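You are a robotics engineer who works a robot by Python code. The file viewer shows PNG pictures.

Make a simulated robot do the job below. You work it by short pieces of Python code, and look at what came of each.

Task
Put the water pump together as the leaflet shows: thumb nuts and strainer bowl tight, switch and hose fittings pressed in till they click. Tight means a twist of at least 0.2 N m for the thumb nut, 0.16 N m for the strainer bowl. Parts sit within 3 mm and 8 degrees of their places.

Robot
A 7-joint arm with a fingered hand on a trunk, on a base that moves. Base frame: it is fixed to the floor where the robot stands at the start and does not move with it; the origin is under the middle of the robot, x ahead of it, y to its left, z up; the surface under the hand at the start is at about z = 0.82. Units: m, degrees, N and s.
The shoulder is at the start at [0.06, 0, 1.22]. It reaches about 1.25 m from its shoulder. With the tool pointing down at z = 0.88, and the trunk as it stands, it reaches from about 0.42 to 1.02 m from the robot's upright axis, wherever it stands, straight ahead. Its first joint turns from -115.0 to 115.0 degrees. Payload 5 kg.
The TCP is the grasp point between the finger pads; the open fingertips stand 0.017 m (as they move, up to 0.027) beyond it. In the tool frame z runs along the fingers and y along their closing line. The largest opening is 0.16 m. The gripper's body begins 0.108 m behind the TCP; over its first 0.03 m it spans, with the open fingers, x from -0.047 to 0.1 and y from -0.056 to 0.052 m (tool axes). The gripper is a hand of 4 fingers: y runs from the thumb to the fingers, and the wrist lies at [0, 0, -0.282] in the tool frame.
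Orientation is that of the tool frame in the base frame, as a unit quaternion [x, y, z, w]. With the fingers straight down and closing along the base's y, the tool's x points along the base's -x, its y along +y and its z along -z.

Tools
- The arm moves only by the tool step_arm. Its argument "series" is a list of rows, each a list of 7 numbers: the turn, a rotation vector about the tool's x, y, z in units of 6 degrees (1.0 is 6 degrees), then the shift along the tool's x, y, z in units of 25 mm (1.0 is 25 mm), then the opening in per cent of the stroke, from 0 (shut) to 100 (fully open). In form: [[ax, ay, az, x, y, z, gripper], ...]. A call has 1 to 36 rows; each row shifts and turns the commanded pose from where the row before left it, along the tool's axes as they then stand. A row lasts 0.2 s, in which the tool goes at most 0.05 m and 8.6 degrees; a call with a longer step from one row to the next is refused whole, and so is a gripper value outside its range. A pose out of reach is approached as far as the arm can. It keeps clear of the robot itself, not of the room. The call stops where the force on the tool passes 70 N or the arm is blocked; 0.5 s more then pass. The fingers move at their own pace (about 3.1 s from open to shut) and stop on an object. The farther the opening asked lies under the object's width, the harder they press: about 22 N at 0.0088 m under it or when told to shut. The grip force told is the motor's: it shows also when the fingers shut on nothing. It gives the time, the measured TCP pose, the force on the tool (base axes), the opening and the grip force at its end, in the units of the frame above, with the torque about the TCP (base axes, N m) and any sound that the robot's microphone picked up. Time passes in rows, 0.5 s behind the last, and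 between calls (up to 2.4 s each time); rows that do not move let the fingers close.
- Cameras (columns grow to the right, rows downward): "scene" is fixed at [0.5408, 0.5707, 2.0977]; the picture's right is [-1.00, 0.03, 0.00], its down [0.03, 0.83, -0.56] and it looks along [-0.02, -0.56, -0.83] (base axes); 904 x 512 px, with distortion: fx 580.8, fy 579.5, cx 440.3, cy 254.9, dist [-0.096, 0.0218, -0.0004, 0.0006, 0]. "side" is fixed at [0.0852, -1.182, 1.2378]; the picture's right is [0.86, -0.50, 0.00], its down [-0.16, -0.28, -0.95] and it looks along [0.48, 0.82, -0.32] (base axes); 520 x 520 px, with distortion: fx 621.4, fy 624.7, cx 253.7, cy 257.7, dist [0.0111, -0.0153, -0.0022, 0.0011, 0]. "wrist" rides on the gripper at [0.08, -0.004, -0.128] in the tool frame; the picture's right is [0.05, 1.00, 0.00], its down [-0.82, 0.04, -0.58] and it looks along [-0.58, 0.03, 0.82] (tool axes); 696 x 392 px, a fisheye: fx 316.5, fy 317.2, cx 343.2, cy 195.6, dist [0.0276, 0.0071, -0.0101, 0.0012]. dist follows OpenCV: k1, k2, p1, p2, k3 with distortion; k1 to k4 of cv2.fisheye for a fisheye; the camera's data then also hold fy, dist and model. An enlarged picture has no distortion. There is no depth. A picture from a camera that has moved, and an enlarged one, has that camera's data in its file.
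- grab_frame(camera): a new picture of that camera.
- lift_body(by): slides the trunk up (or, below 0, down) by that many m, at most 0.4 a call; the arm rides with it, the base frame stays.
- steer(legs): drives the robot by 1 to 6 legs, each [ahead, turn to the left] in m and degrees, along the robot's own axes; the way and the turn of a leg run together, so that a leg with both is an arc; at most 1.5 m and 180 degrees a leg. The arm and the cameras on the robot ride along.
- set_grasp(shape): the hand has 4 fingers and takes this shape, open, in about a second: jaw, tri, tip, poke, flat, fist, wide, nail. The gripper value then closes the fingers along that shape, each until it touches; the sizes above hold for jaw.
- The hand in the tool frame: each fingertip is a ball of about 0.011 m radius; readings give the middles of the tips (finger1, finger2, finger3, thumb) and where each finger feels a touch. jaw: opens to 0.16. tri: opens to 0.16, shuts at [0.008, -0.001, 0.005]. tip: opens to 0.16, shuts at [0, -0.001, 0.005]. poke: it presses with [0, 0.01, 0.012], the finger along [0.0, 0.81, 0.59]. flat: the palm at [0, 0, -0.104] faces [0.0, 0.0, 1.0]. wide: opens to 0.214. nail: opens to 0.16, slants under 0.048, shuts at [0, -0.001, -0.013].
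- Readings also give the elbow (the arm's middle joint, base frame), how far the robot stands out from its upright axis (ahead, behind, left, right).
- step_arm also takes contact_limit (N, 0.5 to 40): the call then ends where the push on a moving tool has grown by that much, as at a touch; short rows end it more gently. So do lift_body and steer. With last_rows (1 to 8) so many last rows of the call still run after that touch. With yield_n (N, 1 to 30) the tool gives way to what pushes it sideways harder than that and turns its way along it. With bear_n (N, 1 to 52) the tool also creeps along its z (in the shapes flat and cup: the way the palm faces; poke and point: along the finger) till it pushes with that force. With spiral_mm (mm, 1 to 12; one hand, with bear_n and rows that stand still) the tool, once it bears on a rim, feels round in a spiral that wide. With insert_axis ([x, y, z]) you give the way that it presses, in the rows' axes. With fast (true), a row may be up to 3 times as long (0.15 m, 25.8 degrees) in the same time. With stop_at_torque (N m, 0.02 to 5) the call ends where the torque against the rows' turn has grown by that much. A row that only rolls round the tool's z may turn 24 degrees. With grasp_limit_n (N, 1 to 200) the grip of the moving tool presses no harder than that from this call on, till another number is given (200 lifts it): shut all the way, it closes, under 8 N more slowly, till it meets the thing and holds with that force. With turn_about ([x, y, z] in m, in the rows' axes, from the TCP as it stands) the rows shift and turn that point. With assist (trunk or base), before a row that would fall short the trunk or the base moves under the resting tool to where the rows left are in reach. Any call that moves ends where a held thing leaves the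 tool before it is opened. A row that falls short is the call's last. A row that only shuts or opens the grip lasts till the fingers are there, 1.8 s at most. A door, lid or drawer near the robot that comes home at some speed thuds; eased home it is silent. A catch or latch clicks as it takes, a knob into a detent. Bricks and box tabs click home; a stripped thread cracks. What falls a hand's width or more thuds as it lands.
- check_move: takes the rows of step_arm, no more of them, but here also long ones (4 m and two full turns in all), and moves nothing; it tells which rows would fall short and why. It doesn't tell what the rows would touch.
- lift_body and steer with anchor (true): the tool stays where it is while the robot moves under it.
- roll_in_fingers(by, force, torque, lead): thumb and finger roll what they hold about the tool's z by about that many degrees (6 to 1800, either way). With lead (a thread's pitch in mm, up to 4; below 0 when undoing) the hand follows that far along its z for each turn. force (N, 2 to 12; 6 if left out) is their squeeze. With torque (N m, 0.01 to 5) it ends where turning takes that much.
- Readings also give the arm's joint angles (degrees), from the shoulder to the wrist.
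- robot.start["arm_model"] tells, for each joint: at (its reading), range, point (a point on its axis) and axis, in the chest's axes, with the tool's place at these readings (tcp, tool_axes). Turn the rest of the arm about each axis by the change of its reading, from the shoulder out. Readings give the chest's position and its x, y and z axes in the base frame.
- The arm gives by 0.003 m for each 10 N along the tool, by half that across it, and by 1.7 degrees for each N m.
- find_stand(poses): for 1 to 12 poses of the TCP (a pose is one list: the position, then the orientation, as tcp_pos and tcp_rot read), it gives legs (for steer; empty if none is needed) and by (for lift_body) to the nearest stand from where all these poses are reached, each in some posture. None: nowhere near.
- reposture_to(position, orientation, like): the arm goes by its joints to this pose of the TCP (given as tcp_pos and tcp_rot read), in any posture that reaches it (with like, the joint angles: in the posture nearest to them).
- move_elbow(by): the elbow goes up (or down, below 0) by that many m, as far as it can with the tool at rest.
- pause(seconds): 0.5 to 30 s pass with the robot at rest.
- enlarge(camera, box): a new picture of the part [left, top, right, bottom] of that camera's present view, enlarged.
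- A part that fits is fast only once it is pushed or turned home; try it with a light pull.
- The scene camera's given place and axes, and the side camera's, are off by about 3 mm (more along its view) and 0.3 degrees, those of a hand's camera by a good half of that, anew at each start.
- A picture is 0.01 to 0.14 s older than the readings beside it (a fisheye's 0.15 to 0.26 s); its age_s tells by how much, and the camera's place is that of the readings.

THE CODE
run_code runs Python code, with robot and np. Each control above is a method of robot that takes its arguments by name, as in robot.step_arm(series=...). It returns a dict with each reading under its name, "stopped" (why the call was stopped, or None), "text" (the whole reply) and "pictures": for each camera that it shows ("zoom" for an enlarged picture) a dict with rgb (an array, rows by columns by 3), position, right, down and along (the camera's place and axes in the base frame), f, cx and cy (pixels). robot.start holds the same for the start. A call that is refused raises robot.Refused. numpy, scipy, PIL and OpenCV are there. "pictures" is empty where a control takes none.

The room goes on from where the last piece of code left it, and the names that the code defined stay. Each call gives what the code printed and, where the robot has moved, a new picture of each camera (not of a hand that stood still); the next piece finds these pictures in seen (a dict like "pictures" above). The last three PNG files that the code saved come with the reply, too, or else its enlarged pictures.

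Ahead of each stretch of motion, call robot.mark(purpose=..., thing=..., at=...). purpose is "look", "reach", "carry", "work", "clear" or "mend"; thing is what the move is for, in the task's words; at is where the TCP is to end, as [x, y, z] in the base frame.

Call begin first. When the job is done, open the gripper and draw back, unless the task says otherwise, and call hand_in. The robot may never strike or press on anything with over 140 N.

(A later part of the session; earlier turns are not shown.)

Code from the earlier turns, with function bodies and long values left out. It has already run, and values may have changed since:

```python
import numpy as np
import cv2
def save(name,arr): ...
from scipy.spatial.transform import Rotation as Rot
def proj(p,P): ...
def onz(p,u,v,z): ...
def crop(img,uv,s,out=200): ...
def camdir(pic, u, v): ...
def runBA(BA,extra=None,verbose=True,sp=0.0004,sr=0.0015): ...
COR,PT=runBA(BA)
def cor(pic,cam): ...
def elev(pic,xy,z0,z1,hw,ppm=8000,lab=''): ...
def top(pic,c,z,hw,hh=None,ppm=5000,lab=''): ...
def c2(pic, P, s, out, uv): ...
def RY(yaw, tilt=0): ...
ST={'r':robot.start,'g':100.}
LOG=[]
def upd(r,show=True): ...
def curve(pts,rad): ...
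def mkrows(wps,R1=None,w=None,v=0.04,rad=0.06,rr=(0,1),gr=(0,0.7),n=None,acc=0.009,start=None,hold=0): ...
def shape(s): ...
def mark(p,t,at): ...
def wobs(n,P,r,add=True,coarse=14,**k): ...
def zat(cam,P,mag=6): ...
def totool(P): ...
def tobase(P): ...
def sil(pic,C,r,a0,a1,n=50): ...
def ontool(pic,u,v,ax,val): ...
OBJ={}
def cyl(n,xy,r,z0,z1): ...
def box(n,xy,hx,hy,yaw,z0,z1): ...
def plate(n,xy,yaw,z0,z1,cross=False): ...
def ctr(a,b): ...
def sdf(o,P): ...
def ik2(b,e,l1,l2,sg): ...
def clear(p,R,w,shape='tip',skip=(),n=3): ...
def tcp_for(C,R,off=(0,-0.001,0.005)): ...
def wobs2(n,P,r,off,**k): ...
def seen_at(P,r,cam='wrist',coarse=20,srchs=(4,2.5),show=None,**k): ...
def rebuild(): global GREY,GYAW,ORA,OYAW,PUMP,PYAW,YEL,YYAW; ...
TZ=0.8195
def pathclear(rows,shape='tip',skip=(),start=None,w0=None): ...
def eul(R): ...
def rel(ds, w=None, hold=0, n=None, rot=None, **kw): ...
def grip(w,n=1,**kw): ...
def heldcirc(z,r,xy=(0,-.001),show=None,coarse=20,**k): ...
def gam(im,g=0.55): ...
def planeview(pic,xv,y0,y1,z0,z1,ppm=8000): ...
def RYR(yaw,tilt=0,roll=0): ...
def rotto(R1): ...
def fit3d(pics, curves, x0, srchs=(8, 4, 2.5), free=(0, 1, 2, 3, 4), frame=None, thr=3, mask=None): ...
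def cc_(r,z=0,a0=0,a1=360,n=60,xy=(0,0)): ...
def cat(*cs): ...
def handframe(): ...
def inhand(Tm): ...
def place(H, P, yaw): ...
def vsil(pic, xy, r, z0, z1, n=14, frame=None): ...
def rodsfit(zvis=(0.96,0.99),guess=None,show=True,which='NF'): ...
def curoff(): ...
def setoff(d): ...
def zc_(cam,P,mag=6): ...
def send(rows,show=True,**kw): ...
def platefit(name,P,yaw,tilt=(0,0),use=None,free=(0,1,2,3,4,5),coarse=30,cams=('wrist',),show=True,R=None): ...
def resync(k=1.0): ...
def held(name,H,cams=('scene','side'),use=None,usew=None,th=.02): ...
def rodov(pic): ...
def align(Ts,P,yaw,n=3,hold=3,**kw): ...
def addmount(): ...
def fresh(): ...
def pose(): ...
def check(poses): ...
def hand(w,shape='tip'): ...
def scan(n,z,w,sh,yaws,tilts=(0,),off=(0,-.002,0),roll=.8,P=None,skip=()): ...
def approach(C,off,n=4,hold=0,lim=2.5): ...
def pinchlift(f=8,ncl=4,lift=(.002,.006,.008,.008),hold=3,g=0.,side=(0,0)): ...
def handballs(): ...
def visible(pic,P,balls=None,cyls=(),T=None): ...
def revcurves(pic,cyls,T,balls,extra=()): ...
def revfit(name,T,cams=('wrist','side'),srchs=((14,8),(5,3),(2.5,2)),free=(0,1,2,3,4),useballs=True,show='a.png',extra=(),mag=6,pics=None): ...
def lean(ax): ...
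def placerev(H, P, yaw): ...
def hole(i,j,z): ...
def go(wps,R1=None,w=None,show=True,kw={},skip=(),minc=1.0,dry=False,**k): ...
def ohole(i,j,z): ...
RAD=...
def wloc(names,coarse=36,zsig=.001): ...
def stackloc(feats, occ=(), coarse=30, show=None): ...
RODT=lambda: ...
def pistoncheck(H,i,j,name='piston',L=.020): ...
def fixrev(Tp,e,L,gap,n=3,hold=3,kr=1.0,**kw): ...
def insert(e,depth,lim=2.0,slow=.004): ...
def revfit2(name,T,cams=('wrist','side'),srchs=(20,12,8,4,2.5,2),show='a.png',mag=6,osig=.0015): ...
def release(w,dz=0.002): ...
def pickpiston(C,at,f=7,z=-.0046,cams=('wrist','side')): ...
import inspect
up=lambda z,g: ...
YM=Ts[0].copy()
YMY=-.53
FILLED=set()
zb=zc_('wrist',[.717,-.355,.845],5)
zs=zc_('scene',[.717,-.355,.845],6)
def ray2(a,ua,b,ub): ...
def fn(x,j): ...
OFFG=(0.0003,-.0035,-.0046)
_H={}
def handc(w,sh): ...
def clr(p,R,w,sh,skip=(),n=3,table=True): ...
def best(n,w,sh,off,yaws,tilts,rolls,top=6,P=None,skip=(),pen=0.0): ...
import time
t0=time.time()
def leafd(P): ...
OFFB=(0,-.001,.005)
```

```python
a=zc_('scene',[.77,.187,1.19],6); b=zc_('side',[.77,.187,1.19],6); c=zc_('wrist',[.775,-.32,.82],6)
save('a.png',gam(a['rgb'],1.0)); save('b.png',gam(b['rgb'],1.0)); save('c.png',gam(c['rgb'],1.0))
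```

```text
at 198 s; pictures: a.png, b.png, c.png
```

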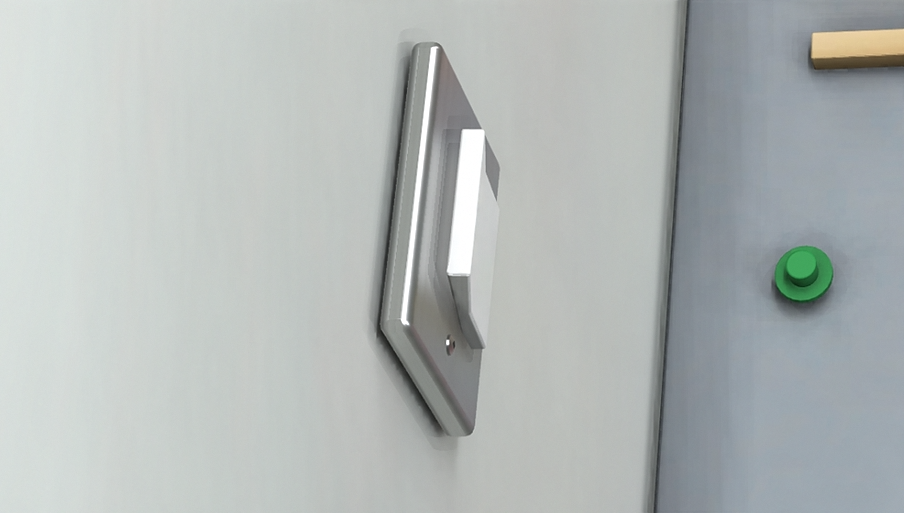

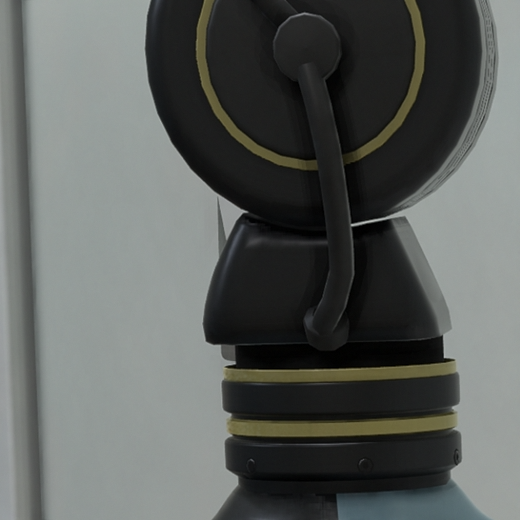

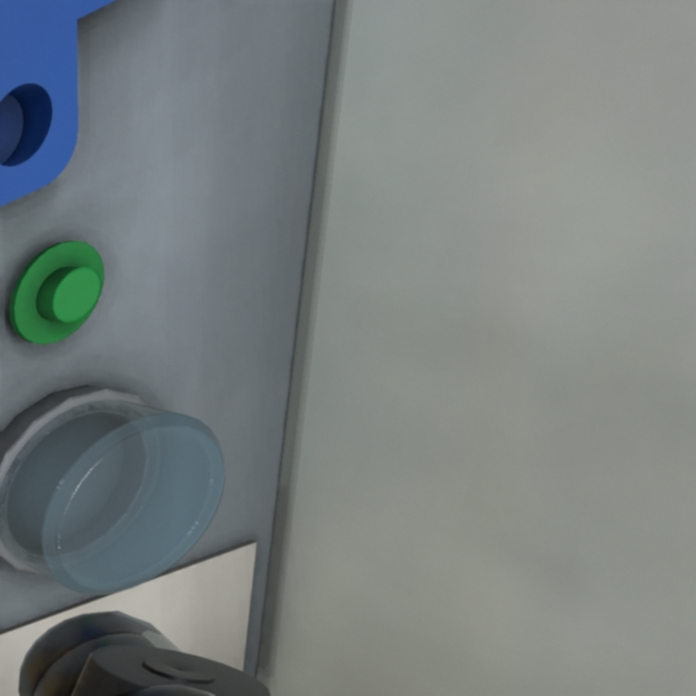

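```python
print('bench edge wrist',[onz(c,*uv,TZ) for uv in((333,5),(302,290),(268,600))])
print('bench edge scene',[onz(a,*uv,TZ) for uv in((686,5),(670,260),(655,505))])
for z in (1.230,1.236,1.24): print('plate back top',z,onz(a,412,50,z),onz(a,380,322,z),'front top',onz(a,438,50,z),onz(a,408,322,z))
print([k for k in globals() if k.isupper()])
```

```text
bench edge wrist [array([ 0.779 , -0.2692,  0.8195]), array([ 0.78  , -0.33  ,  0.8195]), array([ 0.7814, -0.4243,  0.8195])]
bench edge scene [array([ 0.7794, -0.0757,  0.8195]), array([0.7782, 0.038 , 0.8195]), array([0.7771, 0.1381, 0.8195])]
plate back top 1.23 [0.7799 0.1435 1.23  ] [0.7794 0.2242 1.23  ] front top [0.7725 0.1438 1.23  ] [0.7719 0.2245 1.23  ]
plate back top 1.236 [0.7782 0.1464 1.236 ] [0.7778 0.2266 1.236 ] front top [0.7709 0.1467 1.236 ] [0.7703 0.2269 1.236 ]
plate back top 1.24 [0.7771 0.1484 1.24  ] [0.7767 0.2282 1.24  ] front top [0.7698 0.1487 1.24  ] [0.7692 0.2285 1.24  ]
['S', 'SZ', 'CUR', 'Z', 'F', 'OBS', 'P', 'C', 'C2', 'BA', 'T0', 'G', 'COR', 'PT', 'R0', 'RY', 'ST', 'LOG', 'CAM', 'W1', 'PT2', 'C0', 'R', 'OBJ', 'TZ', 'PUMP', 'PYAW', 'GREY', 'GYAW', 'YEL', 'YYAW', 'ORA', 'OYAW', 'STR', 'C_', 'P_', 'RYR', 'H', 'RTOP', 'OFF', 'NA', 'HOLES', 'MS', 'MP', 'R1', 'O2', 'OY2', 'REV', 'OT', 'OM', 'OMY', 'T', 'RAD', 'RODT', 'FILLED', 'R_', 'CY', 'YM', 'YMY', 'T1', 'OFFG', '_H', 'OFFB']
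at 198 s; pictures: none, as the robot has not moved
```

```python
OBJ['wall']=[]; box('wall',[.8792,0],.1,2,.4,0,3)
print(RAD)
mark('clear','yellow valve plate',[.544,-.317,1.04])
r=grip(.108,1,grasp_limit_n=7)
Rg=RYR(5,0,2); pg=tcp_for(PT['g3'],Rg,OFFG); p0=ST['cmd'][0]
mark('reach','green valve',pg)
r=go([p0+[0,0,.085],[.57,-.18,1.06],[pg[0]-.005,pg[1]-.03,.94],pg+[0,0,.018]],Rg,w=.012,rr=(.13,.9),gr=(.25,.7),rad=.05,hold=3,skip=['yellow','orange','grey'],v=.045)
RAD.update({k:.006 for k in('g1','g2','g3','g4')})
wloc(['g3'])
```

```text
{'pA': 0.012, 'pB': 0.012, 'pD': 0.012, 'g1': 0.006, 'g2': 0.006, 'g3': 0.006, 'g4': 0.006, 'nut1': 0.0034, 'nut2': 0.0034, 'fitA': 0.0043, 'fitB': 0.0043, 'blueC': 0.0103, 'yellow4': 0.0037, 'yellow5': 0.0037, 'yellow0': 0.0064, 'yellow2': 0.0064, 'screen': 0.013}
t 199.6 p [ 0.5454 -0.3158  0.9745] ypr [-114.9    -0.65    1.54] F [0.6, -0.9, 0.2] T [-0.01, -0.02, -0.04] w 0.1102 ff 0.0 stop None
    mean force: [0.12, 0.12, 0.66]
    fingertips: [[0.0299, 0.1217, -0.012], [0.0001, 0.0649, 0.006], [-0.0291, 0.1248, -0.0151], [0.0, -0.0706, 0.0039]]
    joint angles: [32.0, 31.1, -1.1, 117.6, 0.4, 29.7, -8.3]
    joints allow a turn about the tool's z of: [240.0, -220.0]
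    meas-cmd mm [ 1.   1.4 -0.1] cmd ypr [-115.07   -0.64    1.62]
rows 28 target [0.6409 0.1951 0.8521] clear [(9.7, 'tray', 24), (12.0, 'rodN', 0), (16.1, 'rodF', 0), (17.2, 'g3', 24)]
t 205.4 p [0.6411 0.1956 0.8527] ypr [ 5.01 -0.13  2.18] F [0.0, 0.1, 0.0] T [0.01, 0.03, 0.0] w 0.0125 ff 0.0 stop None
    mean force: [0.18, 0.32, 0.04]
    fingertips: [[0.0299, 0.1246, -0.0154], [0.0003, 0.0175, -0.0105], [-0.0291, 0.1248, -0.0151], [-0.0002, -0.0188, -0.0138]]
    joint angles: [-1.1, 48.0, 20.9, 110.7, -31.3, 26.1, -51.2]
    joints allow a turn about the tool's z of: [300.0, -150.0]
    meas-cmd mm [0.3 0.5 0.7] cmd ypr [5. 0. 2.]
wloc ['g3'] [-0.6  0.1 -0. ] res [-0.  0.]
true-cmd [0.9 0.5 0.7]
at 205 s; pictures: scene, wrist, side, 892_zoom.png
```

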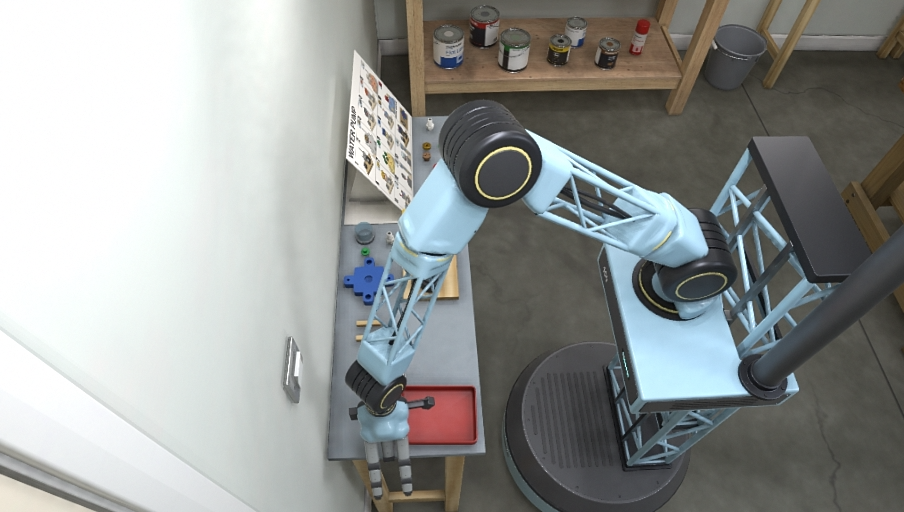

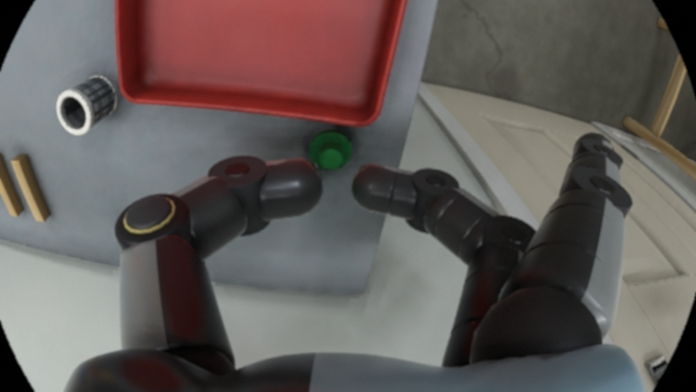

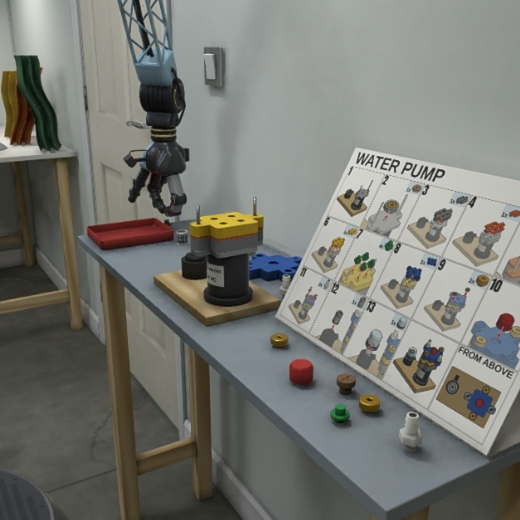

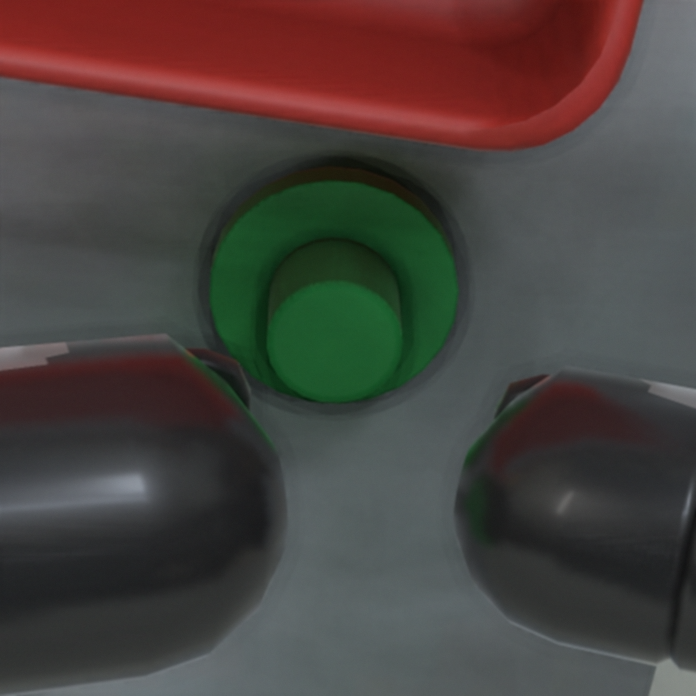

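```python
r=approach(PT['g3'],(0.0003,-.002,-.0050))
if not r['stopped']:
    mark('carry','green valve',hole(1,1,.98))
    r=pinchlift(7,ncl=5,lift=(.002,.006,.010,.012),g=.4)
    H=revfit2('green',(tobase([0,-.003,-.004]),np.eye(3)),cams=('wrist','side'))
```

```text
approach mm [ -0.8  -1.9 -19.1]
t 206.8 p [0.6409 0.1947 0.8321] ypr [ 5.04 -0.06  2.28] F [0.7, -0.1, 0.0] T [0.03, 0.0, -0.02] w 0.0125 ff 0.1 stop None
    fingertips: [[0.0299, 0.1246, -0.0154], [0.0003, 0.0175, -0.0105], [-0.0291, 0.1248, -0.0151], [-0.0002, -0.0188, -0.0138]]
    joint angles: [-1.9, 49.7, 19.6, 110.4, -32.1, 24.5, -50.5]
    joints allow a turn about the tool's z of: [300.0, -150.0]
    meas-cmd mm [ 0.8  1.5 -0.8] cmd ypr [5. 0. 2.]
t 209.8 p [0.6414 0.1939 0.8619] ypr [ 5.09 -0.16  2.17] F [-0.1, -0.2, 0.5] T [0.02, -0.01, -0.01] w 0.0054 ff 7.2 stop None
    mean force: [-0.36, 0.17, -0.09]
    fingertips: [[0.0299, 0.0988, 0.0034], [-0.0001, 0.0118, -0.012], [-0.0303, 0.0993, 0.0026], [-0.0001, -0.0163, -0.0143]]
    touch: [-, [0.0003, 0.004, -0.0042], -, [0.0003, -0.007, -0.0035]]
    joint angles: [-0.5, 47.0, 21.4, 111.1, -30.9, 26.8, -51.6]
    joints allow a turn about the tool's z of: [300.0, -150.0]
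    meas-cmd mm [ 1.3  0.7 -0.9] cmd ypr [5. 0. 2.]
green in tool [-0.  -1.8 -4.6] lean [0.47 1.69] off [ 0.3 -0.5 -0.7] q 0.99
at 210 s; pictures: scene, wrist, side, a.png
```

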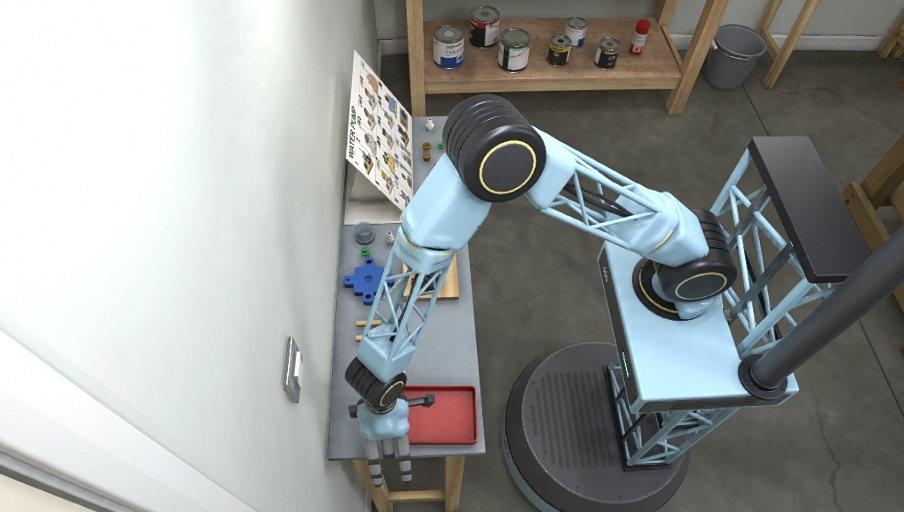

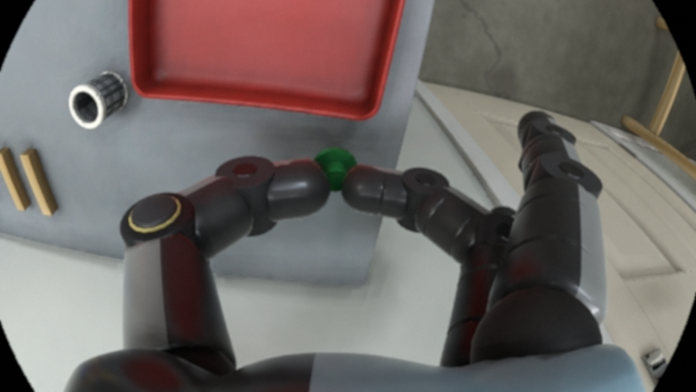

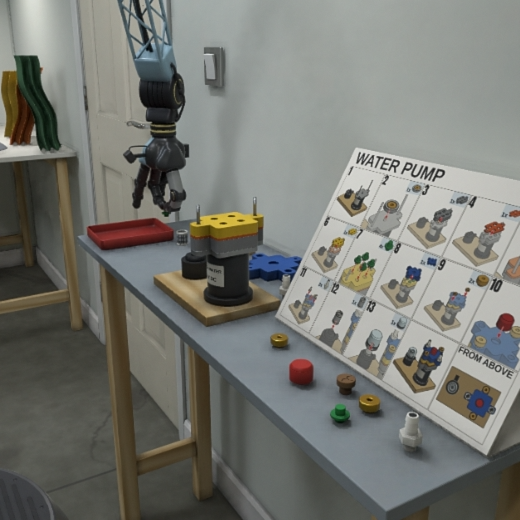

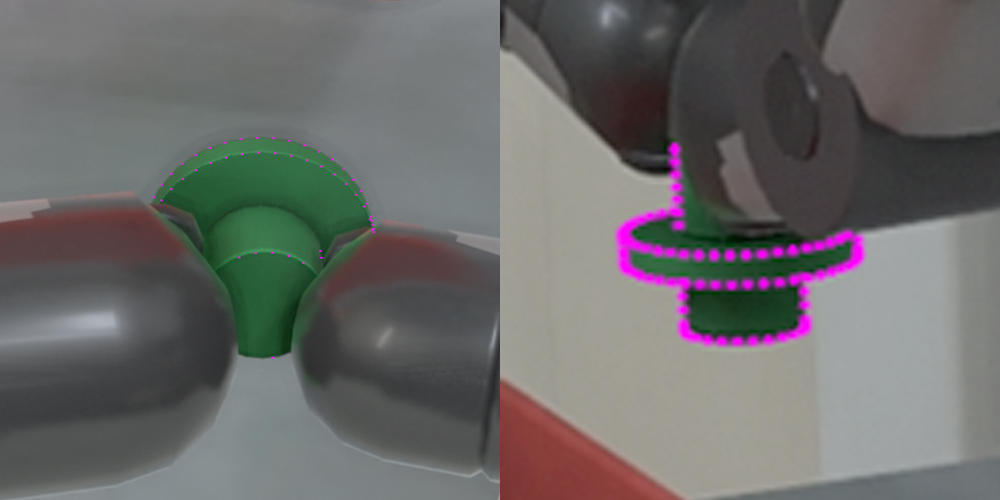

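```python
OBJ['g3']=[]
def yh(i,j,dz=0): return YM+Rot.from_euler('z',YMY,degrees=True).apply([i*.016,j*.016,dz])
pt,Rt=placerev(H,yh(1,1,.019+.004),0); print(pt,eul(Rt)); p0=ST['cmd'][0]
r=go([p0+[-.01,-.02,.09],[.575,-.1,1.04],pt+[0,.02,.04],pt],Rt,rad=.05,hold=3,v=.04)
Tp,e=pistoncheck(H,1,1,'green',.019)
```

```text
[ 0.5579 -0.2982  0.9906] [-0.03 -0.77  3.82]
rows 23 target [ 0.5579 -0.2982  0.9906] clear [(18.1, 'yellow', 19), (20.5, 'rodF', 19), (28.0, 'tray', 0), (35.7, 'orange', 19)]
t 214.5 p [ 0.5578 -0.2985  0.9891] ypr [ 0.31 -0.68  3.9 ] F [0.0, 0.7, 0.5] T [0.0, 0.01, -0.01] w 0.0053 ff 6.9 stop None
    mean force: [0.13, 0.17, -0.17]
    fingertips: [[0.0299, 0.0988, 0.0034], [-0.0001, 0.0118, -0.012], [-0.0303, 0.0993, 0.0026], [-0.0001, -0.0163, -0.0143]]
    touch: [-, [-0.0004, 0.0048, -0.0044], -, [0.0002, -0.0068, -0.0038]]
    joint angles: [56.9, 34.5, 30.3, 115.0, -21.5, 37.8, -103.8]
    joints allow a turn about the tool's z of: [350.0, -100.0]
    meas-cmd mm [-0.  -0.2 -1.4] cmd ypr [-0.03 -0.77  3.82]
stackloc [-0.88 -0.94  0.76] q 0.78 n 5 true-cmd [ 0.9  0.7 -2.2]
green top [ 0.5583 -0.2997  0.9938] lean xy deg [-0.85  0.25] q 0.93 views 2 in tool [ 0.4 -1.8 -5.6]
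foot-hole mm [0.76 0.52 2.73]
at 215 s; pictures: scene, wrist, side, b.png, a.png
```

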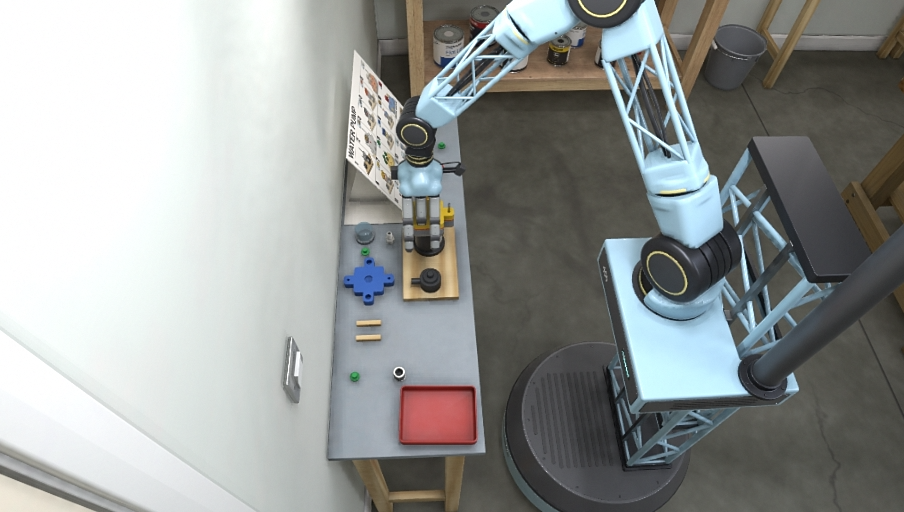

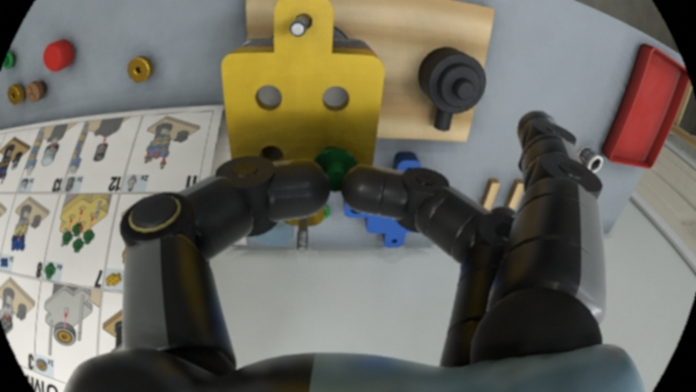

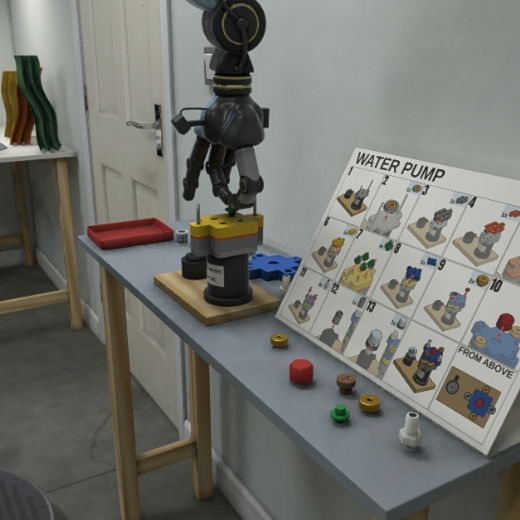

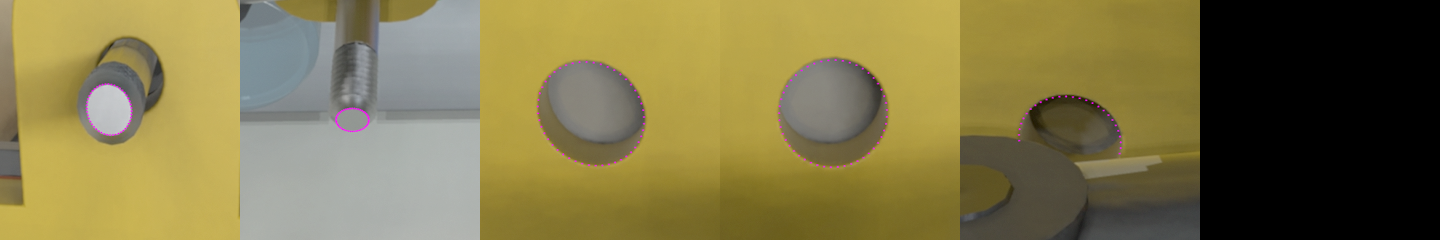

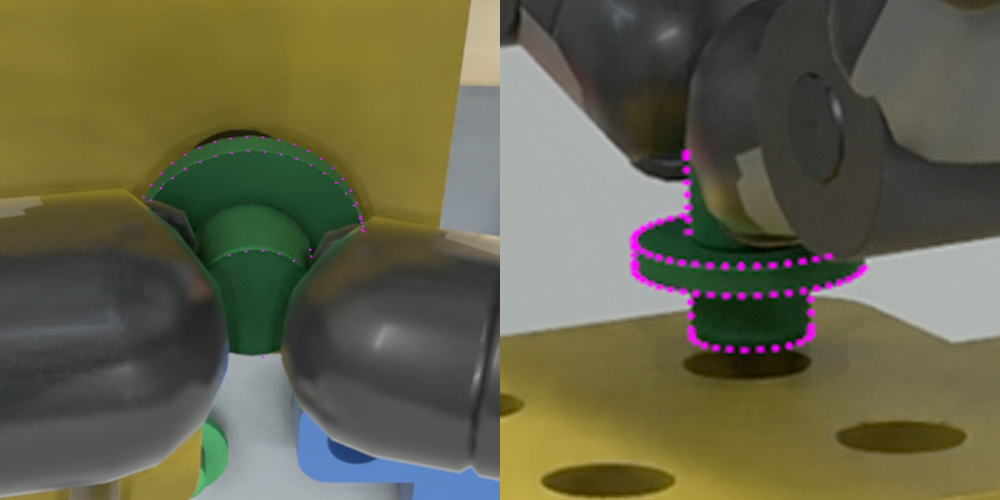

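```python
r=rel([([-.00055,-.0004,-.0015],2)],hold=3)
Tp,e=pistoncheck(H,1,1,'green',.019)
```

```text
t 215.6 p [ 0.5574 -0.2968  0.9878] ypr [ 0.41 -0.66  3.92] F [0.0, 0.3, 0.4] T [-0.03, -0.01, -0.01] w 0.0047 ff 7.0 stop None
    mean force: [-0.02, 0.23, 0.31]
    fingertips: [[0.0299, 0.0988, 0.0034], [-0.0001, 0.0118, -0.012], [-0.0303, 0.0993, 0.0026], [-0.0001, -0.0163, -0.0143]]
    touch: [-, [0.0001, 0.0048, -0.0042], -, [-0.0001, -0.0072, -0.0027]]
    joint angles: [56.9, 34.6, 30.3, 115.1, -21.6, 37.6, -103.8]
    joints allow a turn about the tool's z of: [350.0, -100.0]
    meas-cmd mm [ 0.1  1.8 -1.3] cmd ypr [-0.03 -0.77  3.82]
stackloc [-0.64  0.81  0.77] q 0.73 n 5 true-cmd [ 0.7  1.  -2. ]
green top [ 0.5575 -0.2994  0.9924] lean xy deg [-0.84  2.21] q 0.92 views 2 in tool [ 0.5 -1.5 -5.4]
foot-hole mm [-0.01  0.16  1.31]
at 216 s; pictures: scene, wrist, side, b.png, a.png
```

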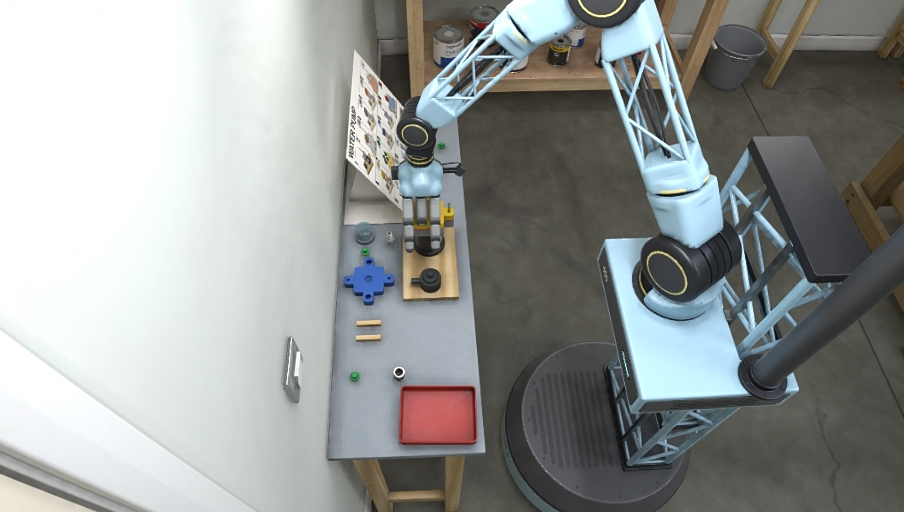

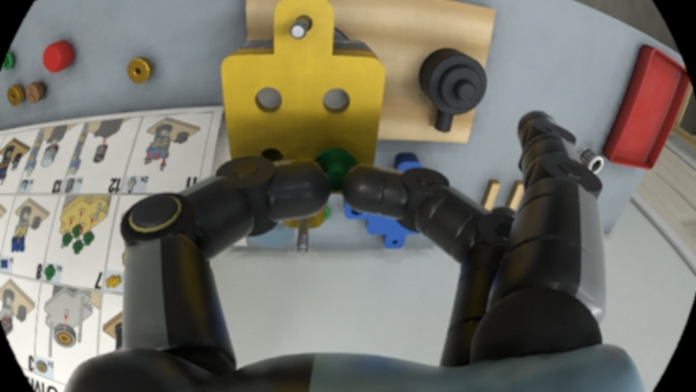

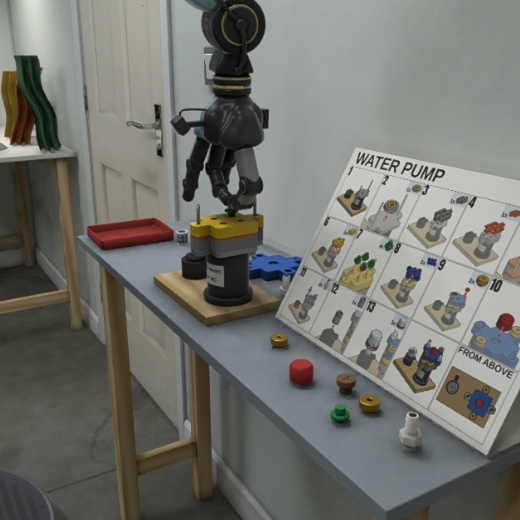

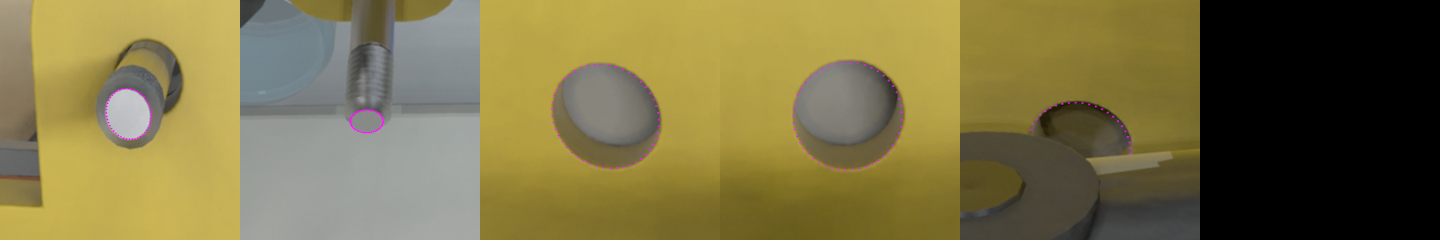

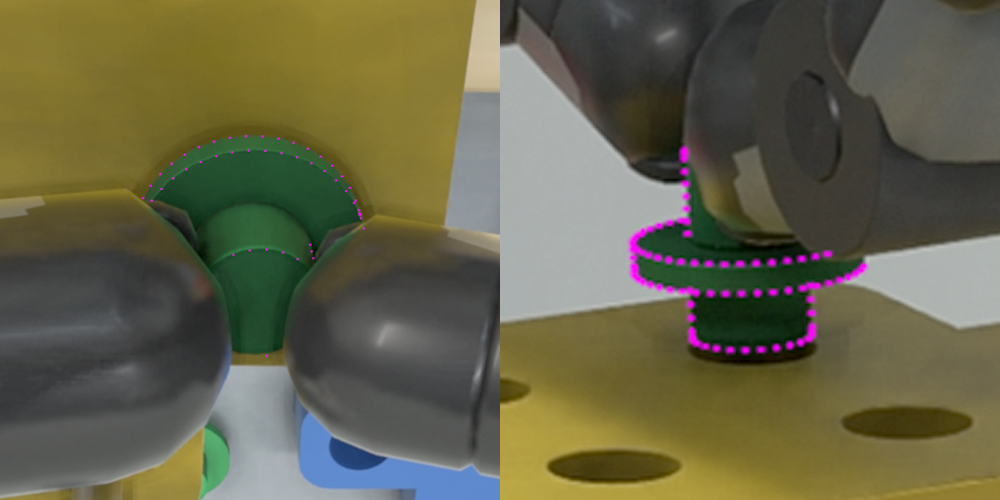

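```python
r=rel([([0,0,-.0035],4),([0,0.0003,-.0045],3)],contact_limit=2,hold=2)
p,R=pose(); Tp=revfit('green',(yh(1,1,.0125),np.eye(3)),cams=('side',),srchs=((6,6),(3,3),(2,2))) if False else None
z=zc_('side',yh(1,1,.006),6); w_=zc_('wrist',yh(1,1,.006),6)
save('a.png',np.hstack([gam(crop(z['rgb'],(260,260),260,500),.7),gam(crop(w_['rgb'],(348,348),500,500),.7)]))
```

```text
t 217.0 p [ 0.5578 -0.2983  0.986 ] ypr [ 0.29 -0.74  3.96] F [-0.3, 0.4, -0.1] T [0.03, 0.01, -0.03] w 0.0046 ff 7.4 stop stopped in row 4: the force on the tool changed by as much as was asked; the commanded pose now lies on the row's line, as far along as the tool got
    fingertips: [[0.0299, 0.0988, 0.0034], [-0.0001, 0.0118, -0.012], [-0.0303, 0.0993, 0.0026], [-0.0001, -0.0163, -0.0143]]
    touch: [-, [0.0003, 0.0048, -0.0039], -, [-0.0002, -0.0075, -0.0034]]
    joint angles: [56.7, 34.8, 30.1, 115.0, -21.7, 37.5, -103.7]
    joints allow a turn about the tool's z of: [350.0, -100.0]
    stopped in row 4: the force on the tool changed by as much as was asked; the commanded pose now lies on the row's line, as far along as the tool got
    meas-cmd mm [0.5 0.4 0. ] cmd ypr [-0.03 -0.77  3.82]
at 217 s; pictures: scene, wrist, side, a.png
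```

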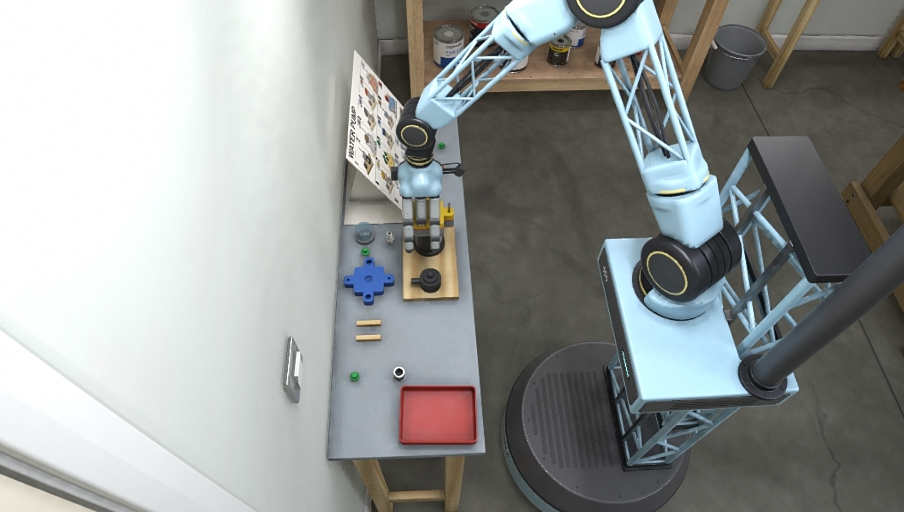

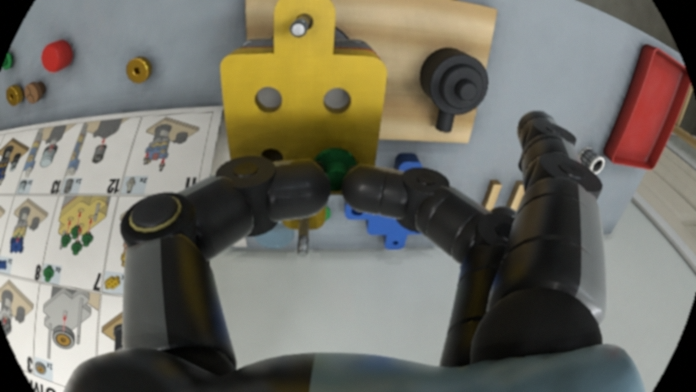

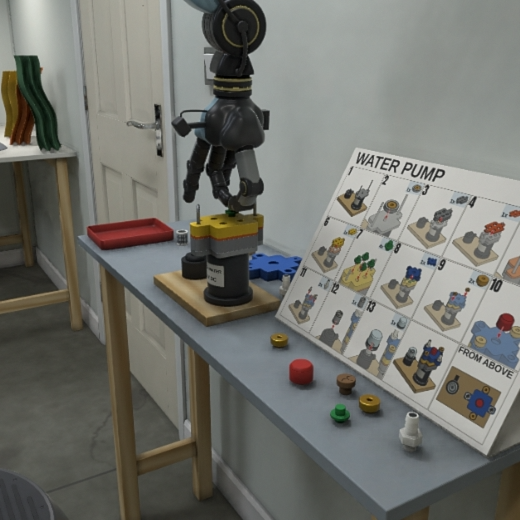

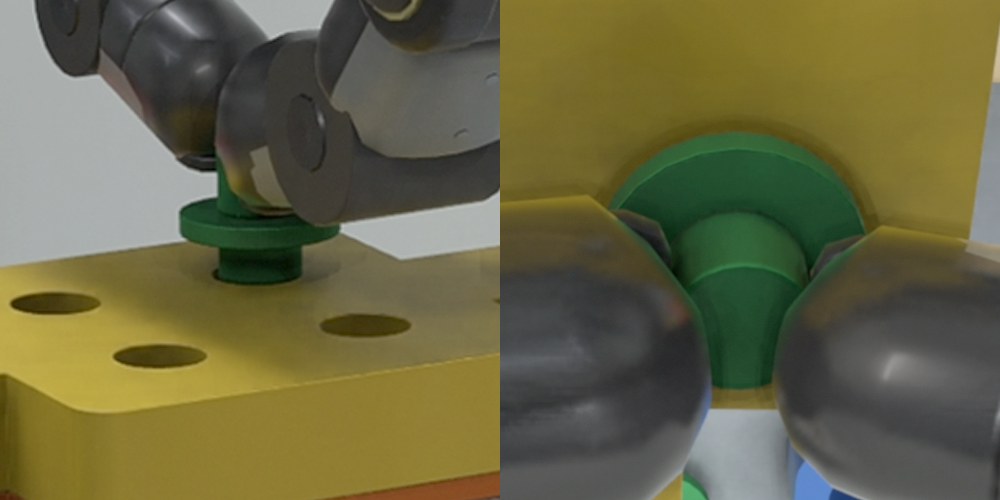

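```python
Tp,e=pistoncheck(H,1,1,'green',.019)
```

```text
stackloc [-1.19 -0.34  1.13] q 0.81 n 5 true-cmd [ 1.7  0.7 -1.1]
green top [ 0.5584 -0.2998  0.9904] lean xy deg [0.09 2.23] q 0.91 views 2 in tool [ 0.5 -1.5 -5.7]
foot-hole mm [ 0.55 -0.18 -0.61]
at 217 s; pictures: b.png, a.png
```

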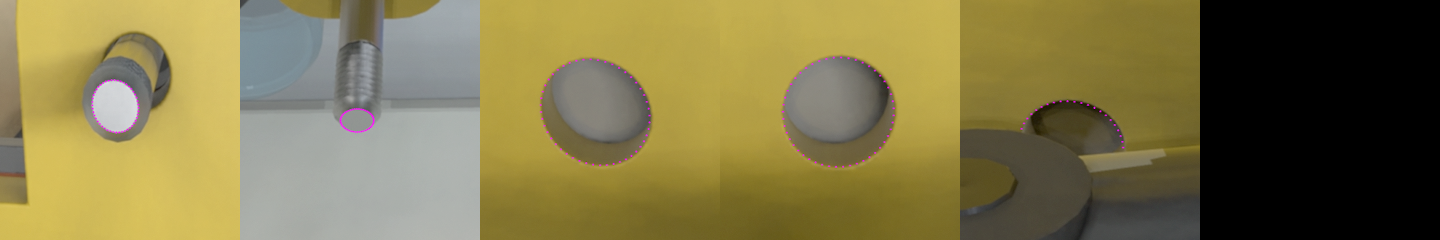

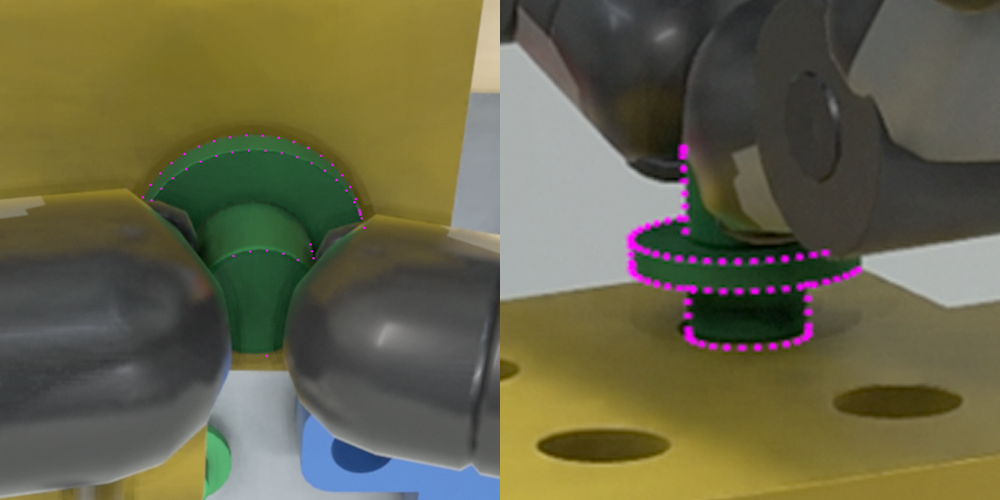

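```python
r=rel([([-.0007,.00025,0.0001],2),([0,0,-.002],3),([0,0.0002,-.0048],3)],contact_limit=2,hold=2)
def peek(P,n='a.png',s=260):
    z=zc_('side',P,6); w_=zc_('wrist',P,6)
    save(n,np.hstack([gam(crop(z['rgb'],(260,260),s,500),.7),gam(crop(w_['rgb'],(348,348),500,500),.7)]))
peek(yh(1,1,.006))
```

```text
t 219.1 p [ 0.557  -0.2967  0.9799] ypr [ 0.26 -0.62  3.9 ] F [-0.2, 0.3, 0.1] T [0.01, 0.05, 0.0] w 0.0035 ff 6.6 stop None
    mean force: [0.05, -0.12, 0.52]
    fingertips: [[0.0299, 0.0988, 0.0034], [-0.0005, 0.0118, -0.0116], [-0.0303, 0.0993, 0.0026], [-0.0001, -0.0163, -0.0143]]
    touch: [-, [0.0003, 0.0043, -0.0024], -, [0.0004, -0.007, -0.0023]]
    joint angles: [56.4, 35.2, 29.8, 115.2, -22.0, 36.9, -103.4]
    joints allow a turn about the tool's z of: [350.0, -100.0]
    meas-cmd mm [0.4 1.4 0.6] cmd ypr [-0.03 -0.77  3.82]
at 219 s; pictures: scene, wrist, side, a.png
```

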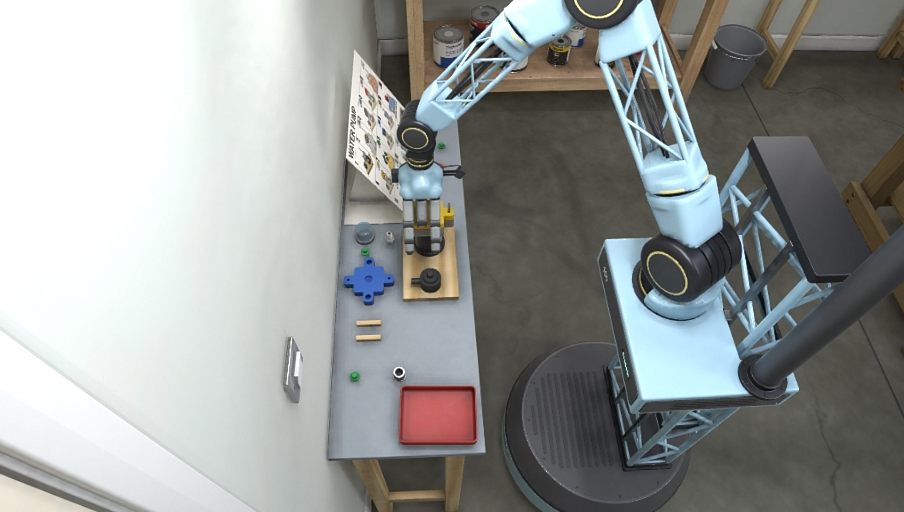

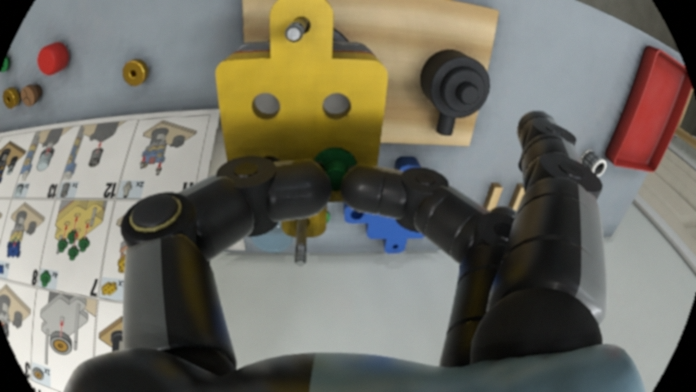

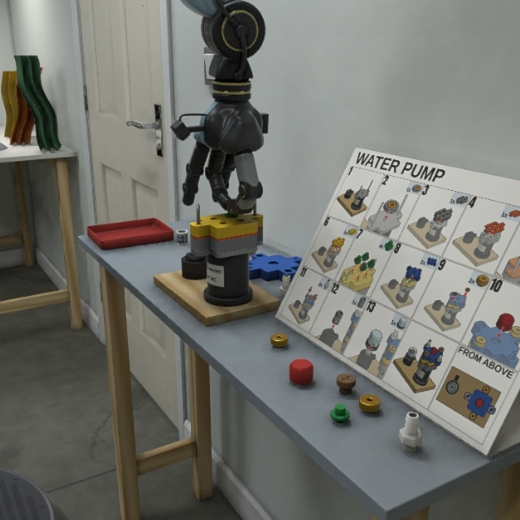

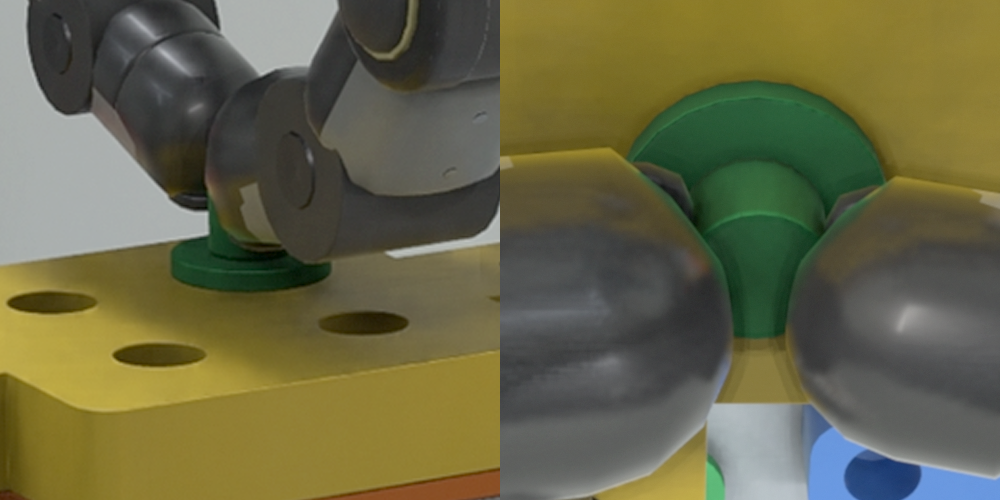

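```python
FILLED.add((1,1)); cyl('v11',yh(1,1),.006,.972,.9841); cyl('v11',yh(1,1),.0115,.972,.9751)
p,R=pose(); Hh=hand(.0035,'nail')
def outline(pic,H):
    im=gam(pic['rgb'],.55).copy()
    for q in H:
        C=p+R@q[:3]; uv=proj(pic,C)[0]; d=(C-pic['position'])@np.array(pic['along'])
        if d>0.02 and np.all(np.abs(uv)<3000): cv2.circle(im,(int(uv[0]),int(uv[1])),int(q[3]*pic['f']/d),(255,0,255),1)
    return im
th=Hh[(Hh[:,1]<-.01)&(Hh[:,2]>-.12)]
print(np.round(th[[0,6,13,20]],4))
a=zc_('side',tobase([0,-.04,-.05]),5); b=zc_('wrist',tobase([0,-.052,-.04]),2.2)
save('a.png',cv2.resize(outline(a,th[::3]),None,fx=1.7,fy=1.7)); save('b.png',outline(b,th[::3]))
```

```text
[[ 0.     -0.0148 -0.014   0.013 ]
 [ 0.     -0.0388 -0.02    0.014 ]
 [ 0.     -0.064  -0.0535  0.016 ]
 [ 0.     -0.04   -0.115   0.016 ]]
at 219 s; pictures: a.png, b.png
```

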